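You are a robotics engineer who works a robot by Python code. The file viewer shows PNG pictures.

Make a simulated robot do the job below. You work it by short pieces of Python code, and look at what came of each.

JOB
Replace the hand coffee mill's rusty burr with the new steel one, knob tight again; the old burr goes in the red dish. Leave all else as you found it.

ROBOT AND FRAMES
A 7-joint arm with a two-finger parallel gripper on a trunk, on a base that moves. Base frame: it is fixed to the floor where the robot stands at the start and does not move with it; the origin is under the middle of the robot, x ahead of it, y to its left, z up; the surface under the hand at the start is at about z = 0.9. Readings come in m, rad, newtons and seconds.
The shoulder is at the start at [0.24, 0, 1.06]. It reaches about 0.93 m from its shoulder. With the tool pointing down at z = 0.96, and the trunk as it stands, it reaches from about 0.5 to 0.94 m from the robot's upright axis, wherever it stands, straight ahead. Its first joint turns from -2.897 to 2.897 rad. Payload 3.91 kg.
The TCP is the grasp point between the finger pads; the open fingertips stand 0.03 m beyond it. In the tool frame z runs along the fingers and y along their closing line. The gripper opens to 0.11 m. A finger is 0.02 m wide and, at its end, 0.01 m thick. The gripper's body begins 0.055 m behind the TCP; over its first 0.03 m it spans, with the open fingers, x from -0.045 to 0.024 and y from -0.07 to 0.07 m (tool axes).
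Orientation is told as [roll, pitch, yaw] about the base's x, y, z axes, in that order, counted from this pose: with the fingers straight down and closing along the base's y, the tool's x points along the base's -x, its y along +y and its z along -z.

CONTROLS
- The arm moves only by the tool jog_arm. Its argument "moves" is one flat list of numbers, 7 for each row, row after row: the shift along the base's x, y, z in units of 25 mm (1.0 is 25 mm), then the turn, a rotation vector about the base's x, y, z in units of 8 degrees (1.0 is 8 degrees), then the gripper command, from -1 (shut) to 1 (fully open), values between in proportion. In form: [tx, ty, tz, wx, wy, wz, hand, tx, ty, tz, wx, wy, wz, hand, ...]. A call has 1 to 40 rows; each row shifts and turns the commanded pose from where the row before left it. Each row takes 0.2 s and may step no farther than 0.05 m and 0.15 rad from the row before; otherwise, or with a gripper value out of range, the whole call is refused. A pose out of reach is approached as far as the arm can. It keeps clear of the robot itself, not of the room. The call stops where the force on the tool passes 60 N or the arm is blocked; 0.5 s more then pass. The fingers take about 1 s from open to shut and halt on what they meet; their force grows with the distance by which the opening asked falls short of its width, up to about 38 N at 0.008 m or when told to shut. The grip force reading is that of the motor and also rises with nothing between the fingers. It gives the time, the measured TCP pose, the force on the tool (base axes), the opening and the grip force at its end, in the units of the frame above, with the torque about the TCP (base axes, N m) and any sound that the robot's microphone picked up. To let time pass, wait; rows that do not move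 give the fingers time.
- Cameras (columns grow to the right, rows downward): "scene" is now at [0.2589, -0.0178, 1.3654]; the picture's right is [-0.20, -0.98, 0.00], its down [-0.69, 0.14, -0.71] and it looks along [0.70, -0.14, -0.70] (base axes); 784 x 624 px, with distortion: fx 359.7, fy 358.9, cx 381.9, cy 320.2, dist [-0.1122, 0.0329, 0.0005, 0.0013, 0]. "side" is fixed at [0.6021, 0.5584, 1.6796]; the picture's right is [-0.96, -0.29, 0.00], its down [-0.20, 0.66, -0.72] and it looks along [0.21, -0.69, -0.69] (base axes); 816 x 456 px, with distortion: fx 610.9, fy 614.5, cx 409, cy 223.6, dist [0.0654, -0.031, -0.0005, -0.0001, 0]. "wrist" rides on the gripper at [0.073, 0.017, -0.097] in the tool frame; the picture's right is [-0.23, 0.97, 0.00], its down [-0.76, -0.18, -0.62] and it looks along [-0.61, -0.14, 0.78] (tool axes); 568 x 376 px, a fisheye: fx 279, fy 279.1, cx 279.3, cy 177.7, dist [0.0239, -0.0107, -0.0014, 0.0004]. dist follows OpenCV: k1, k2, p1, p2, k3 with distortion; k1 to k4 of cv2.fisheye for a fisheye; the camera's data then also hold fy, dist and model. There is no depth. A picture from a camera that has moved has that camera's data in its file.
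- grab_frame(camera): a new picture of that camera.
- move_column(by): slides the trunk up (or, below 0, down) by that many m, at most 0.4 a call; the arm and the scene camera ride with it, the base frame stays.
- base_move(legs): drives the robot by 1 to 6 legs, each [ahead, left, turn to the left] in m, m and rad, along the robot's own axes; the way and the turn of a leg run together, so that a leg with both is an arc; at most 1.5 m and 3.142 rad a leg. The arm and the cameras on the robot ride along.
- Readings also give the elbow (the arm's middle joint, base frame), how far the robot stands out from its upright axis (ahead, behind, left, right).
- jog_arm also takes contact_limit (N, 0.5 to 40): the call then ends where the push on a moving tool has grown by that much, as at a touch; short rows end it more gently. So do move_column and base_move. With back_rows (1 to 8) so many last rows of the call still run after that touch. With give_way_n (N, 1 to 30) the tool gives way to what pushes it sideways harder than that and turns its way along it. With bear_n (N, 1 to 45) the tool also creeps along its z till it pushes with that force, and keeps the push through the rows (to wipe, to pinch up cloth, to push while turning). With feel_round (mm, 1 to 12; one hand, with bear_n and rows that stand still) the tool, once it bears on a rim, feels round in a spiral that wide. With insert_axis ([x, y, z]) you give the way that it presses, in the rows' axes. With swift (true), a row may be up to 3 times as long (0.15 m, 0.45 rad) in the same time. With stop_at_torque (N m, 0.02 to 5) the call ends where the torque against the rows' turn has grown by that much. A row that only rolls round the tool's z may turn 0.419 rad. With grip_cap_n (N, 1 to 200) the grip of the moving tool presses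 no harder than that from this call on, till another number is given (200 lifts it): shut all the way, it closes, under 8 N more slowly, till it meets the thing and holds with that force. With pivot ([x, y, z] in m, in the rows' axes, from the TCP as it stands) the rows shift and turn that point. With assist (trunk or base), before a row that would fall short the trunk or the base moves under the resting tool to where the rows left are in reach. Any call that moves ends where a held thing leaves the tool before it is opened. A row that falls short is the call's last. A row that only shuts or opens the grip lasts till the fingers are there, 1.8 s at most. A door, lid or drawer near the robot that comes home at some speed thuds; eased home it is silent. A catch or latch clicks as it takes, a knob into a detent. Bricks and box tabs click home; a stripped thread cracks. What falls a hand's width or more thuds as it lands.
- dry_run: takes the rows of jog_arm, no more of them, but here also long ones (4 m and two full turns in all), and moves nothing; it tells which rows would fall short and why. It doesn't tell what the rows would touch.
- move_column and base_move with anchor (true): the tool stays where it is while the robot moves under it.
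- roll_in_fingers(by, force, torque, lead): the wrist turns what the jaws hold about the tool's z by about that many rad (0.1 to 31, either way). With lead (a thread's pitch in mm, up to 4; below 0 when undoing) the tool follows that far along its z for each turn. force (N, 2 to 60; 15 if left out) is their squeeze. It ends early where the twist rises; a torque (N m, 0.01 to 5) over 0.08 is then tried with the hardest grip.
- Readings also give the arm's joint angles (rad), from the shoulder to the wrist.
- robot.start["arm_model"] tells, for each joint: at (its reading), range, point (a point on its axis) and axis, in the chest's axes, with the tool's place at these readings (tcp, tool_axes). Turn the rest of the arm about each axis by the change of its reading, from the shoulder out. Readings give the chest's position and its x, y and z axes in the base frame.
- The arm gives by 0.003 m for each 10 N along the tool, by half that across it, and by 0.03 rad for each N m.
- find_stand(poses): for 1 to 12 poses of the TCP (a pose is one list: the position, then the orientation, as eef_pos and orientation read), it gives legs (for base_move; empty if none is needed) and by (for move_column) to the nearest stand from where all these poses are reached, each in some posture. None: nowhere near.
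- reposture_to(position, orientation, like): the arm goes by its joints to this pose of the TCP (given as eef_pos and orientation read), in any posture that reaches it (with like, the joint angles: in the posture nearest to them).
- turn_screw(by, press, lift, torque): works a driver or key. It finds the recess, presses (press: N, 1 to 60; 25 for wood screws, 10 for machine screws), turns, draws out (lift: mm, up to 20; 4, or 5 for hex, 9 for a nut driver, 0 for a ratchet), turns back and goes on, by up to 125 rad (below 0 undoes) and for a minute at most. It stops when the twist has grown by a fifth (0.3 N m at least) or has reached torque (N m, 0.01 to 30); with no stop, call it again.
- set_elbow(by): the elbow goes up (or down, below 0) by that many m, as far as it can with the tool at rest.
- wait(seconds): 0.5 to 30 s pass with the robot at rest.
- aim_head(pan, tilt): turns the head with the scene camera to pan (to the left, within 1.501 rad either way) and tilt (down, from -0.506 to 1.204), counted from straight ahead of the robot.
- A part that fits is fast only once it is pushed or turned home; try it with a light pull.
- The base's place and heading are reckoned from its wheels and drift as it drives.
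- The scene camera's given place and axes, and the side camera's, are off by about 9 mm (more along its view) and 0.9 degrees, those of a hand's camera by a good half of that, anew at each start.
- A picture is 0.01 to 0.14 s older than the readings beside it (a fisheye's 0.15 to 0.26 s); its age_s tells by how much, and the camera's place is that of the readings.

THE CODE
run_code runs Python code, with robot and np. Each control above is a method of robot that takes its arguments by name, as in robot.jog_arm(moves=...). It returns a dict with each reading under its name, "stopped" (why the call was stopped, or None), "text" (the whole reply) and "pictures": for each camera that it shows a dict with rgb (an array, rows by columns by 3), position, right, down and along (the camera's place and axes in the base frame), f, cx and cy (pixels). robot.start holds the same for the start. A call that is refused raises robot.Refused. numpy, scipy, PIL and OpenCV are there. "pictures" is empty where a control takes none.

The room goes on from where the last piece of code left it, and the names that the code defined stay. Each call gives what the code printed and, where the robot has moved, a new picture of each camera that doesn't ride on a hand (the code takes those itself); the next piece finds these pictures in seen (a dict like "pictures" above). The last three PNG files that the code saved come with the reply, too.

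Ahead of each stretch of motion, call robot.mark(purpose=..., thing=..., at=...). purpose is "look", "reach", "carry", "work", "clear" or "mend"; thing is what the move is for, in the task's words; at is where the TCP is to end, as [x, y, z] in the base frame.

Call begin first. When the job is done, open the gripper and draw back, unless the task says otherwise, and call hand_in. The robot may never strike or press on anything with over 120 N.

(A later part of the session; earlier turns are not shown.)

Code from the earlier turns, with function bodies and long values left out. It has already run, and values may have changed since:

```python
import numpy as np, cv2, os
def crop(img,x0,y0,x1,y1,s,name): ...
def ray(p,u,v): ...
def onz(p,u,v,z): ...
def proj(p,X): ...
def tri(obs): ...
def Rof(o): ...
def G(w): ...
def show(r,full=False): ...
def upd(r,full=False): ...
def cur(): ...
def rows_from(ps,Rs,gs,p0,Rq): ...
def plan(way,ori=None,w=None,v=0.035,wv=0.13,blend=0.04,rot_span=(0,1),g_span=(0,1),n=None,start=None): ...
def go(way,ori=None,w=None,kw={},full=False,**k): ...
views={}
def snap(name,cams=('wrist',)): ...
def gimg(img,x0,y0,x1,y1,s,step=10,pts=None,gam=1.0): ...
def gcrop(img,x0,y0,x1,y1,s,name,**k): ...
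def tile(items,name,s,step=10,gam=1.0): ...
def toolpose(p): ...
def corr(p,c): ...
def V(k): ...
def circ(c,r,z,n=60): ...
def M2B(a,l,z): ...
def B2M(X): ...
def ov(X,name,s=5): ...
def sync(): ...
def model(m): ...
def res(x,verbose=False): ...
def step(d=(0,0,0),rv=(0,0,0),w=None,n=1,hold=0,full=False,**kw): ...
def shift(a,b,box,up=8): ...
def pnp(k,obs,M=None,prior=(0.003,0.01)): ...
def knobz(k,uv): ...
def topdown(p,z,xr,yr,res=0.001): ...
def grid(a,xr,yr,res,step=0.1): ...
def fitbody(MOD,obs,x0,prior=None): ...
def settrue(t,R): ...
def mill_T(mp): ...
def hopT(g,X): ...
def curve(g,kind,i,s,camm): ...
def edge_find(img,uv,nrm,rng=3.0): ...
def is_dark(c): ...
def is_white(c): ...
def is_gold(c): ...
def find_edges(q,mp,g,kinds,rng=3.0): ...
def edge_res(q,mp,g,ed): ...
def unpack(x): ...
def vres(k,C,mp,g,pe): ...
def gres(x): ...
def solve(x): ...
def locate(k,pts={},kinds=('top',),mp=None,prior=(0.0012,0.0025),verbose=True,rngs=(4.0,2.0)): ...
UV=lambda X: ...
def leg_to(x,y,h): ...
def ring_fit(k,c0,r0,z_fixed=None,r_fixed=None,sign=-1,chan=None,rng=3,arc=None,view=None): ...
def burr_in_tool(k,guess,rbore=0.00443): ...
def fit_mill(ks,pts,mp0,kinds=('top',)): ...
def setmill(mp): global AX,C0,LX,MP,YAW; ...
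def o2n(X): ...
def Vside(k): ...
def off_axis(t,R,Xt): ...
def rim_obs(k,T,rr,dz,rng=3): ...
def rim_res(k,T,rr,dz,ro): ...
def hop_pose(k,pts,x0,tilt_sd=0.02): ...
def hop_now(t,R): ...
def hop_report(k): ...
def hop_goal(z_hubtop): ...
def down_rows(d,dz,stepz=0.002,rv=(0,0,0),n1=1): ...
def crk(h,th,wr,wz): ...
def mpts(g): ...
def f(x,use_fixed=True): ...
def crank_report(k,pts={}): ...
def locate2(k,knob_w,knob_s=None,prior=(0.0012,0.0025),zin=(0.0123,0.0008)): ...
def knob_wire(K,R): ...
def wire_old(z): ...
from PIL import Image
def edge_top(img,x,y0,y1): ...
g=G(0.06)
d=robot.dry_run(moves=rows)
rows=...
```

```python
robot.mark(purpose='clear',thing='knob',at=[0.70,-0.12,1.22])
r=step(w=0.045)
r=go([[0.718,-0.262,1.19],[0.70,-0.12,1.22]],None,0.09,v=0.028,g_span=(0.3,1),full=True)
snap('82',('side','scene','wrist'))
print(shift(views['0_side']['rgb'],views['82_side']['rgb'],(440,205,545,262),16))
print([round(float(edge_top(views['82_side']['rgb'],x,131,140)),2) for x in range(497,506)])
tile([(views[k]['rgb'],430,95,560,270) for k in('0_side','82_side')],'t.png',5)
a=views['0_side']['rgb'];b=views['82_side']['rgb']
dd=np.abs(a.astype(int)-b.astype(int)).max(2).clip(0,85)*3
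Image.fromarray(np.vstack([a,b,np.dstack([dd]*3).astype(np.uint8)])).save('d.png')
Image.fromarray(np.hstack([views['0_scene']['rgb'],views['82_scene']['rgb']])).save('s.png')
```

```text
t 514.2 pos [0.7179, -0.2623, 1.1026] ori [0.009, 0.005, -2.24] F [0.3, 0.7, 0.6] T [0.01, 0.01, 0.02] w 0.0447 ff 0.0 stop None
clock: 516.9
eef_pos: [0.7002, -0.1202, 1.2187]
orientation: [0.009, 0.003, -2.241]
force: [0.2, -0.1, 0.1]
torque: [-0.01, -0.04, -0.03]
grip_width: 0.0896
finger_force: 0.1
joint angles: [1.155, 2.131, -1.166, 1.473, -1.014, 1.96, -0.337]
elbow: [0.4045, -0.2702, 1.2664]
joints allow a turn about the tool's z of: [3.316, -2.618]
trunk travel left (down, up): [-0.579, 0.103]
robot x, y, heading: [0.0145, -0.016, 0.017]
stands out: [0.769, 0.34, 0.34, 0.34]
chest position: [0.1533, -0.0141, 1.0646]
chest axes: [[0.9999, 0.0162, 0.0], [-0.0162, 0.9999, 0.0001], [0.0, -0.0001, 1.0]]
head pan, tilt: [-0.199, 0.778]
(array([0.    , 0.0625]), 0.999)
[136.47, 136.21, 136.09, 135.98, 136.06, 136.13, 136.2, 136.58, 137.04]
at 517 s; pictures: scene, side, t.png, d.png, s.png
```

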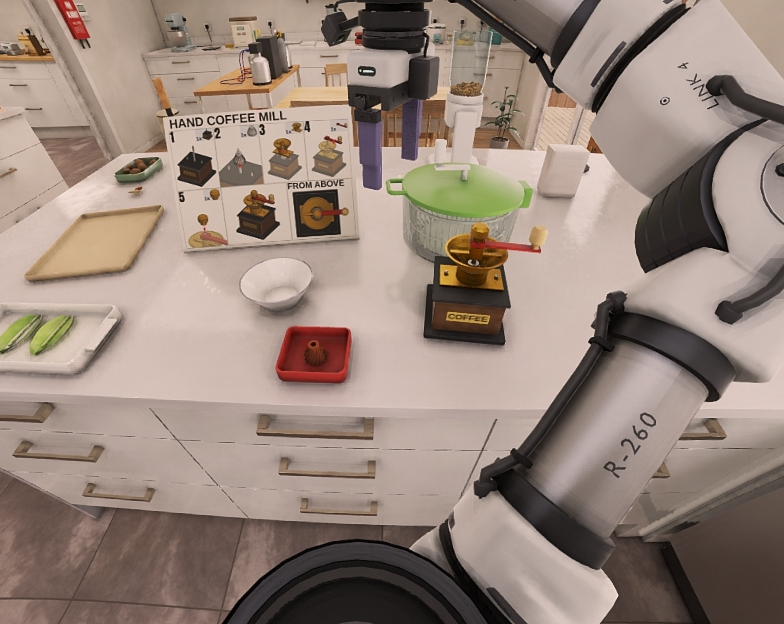

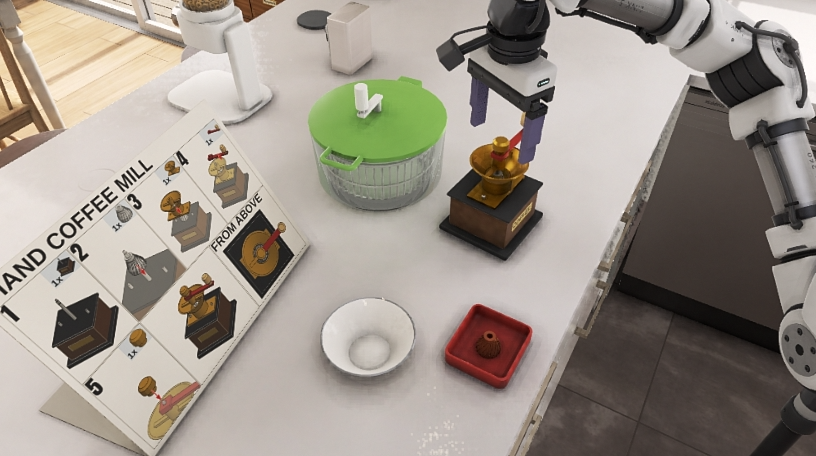

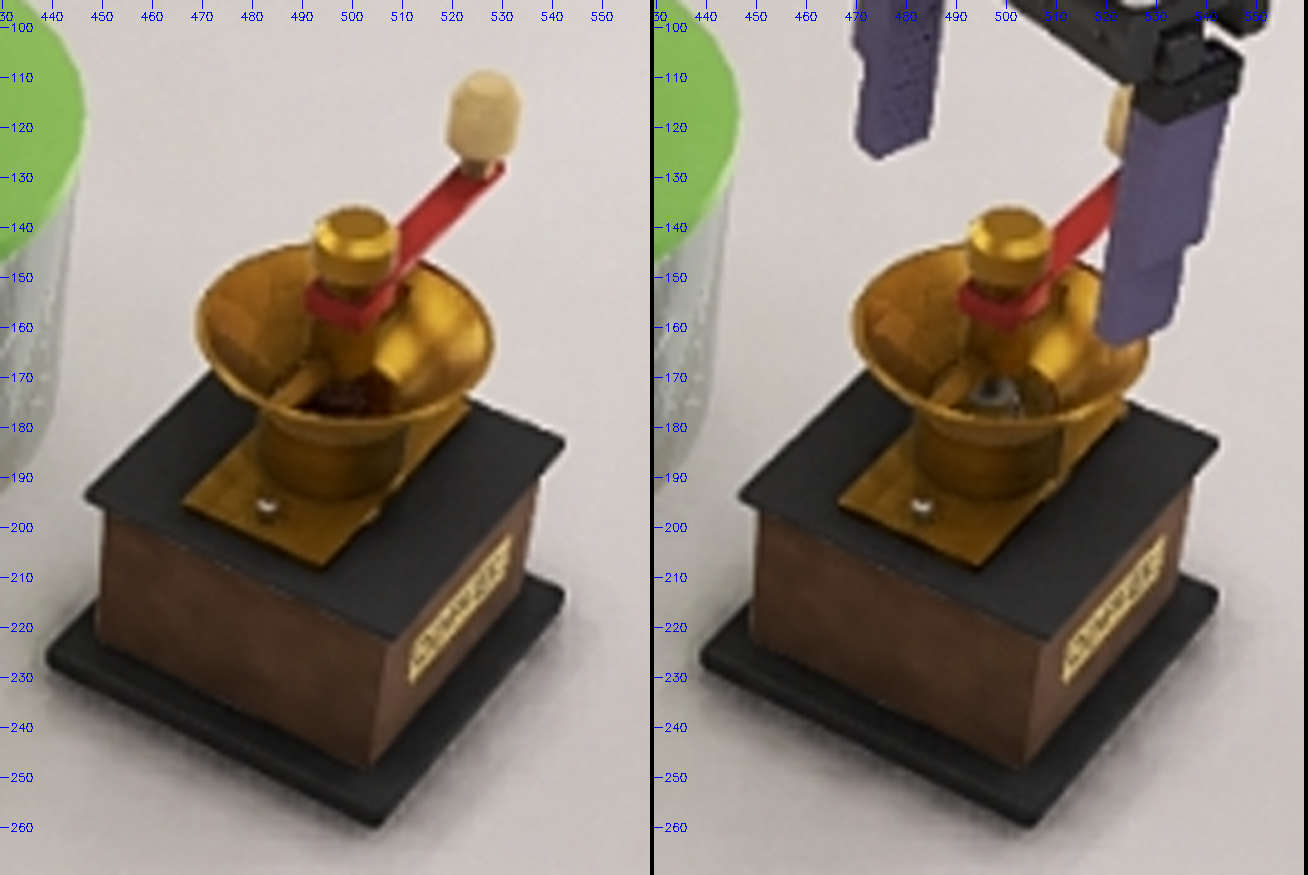

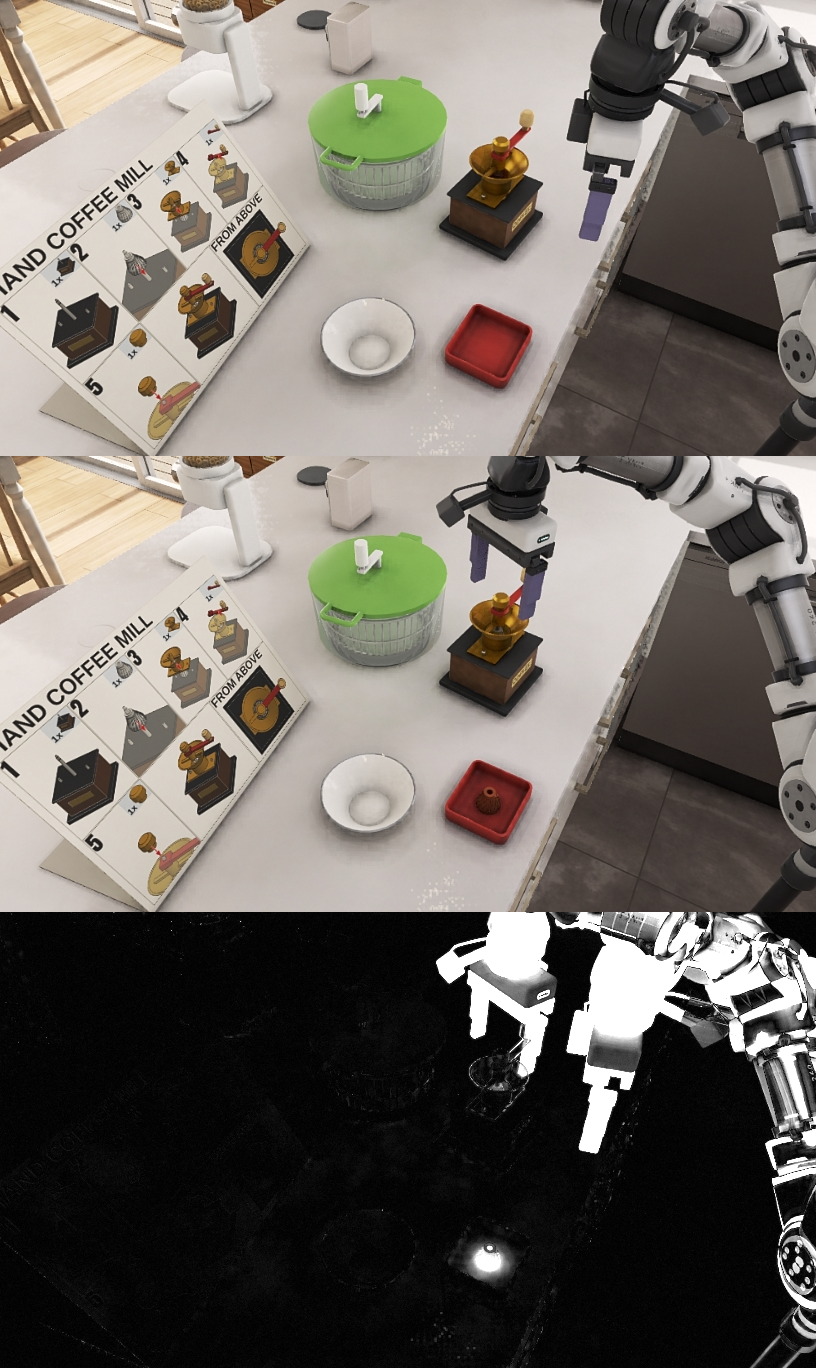

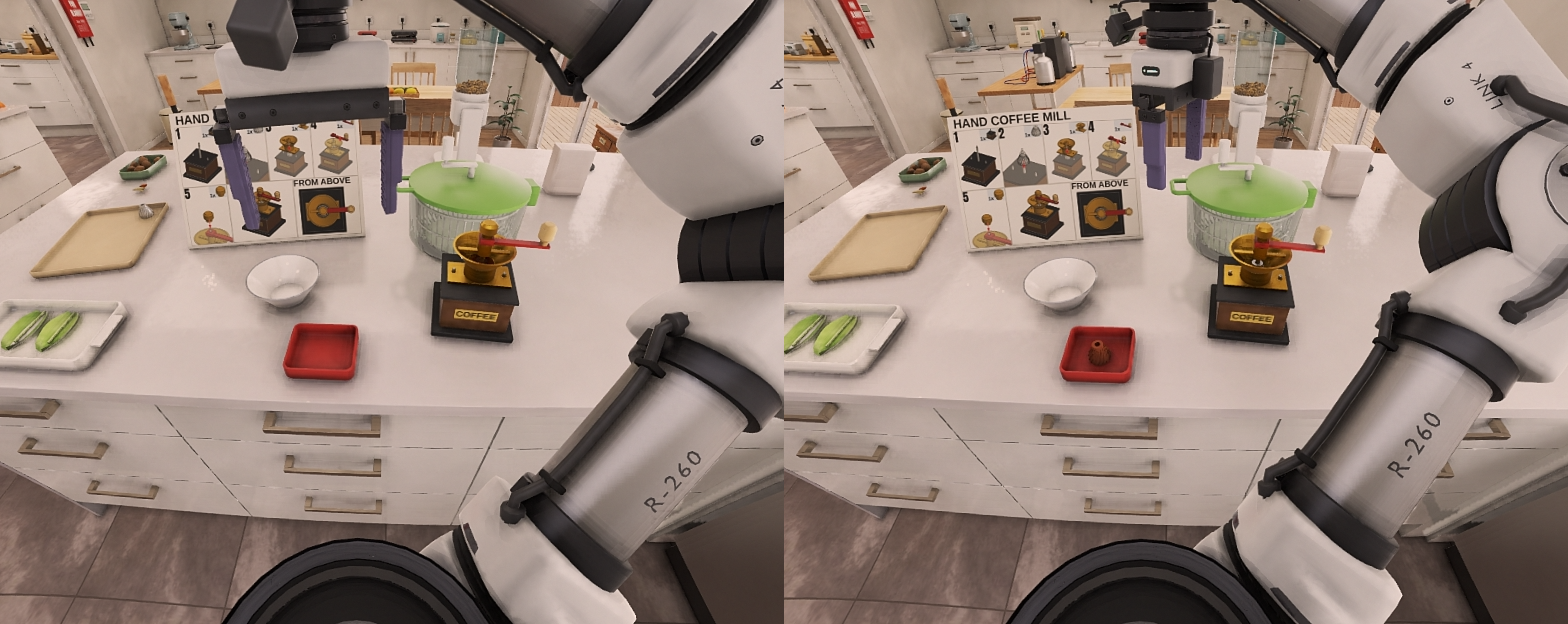

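Request:
hand_in()

```text
Handed in.
```

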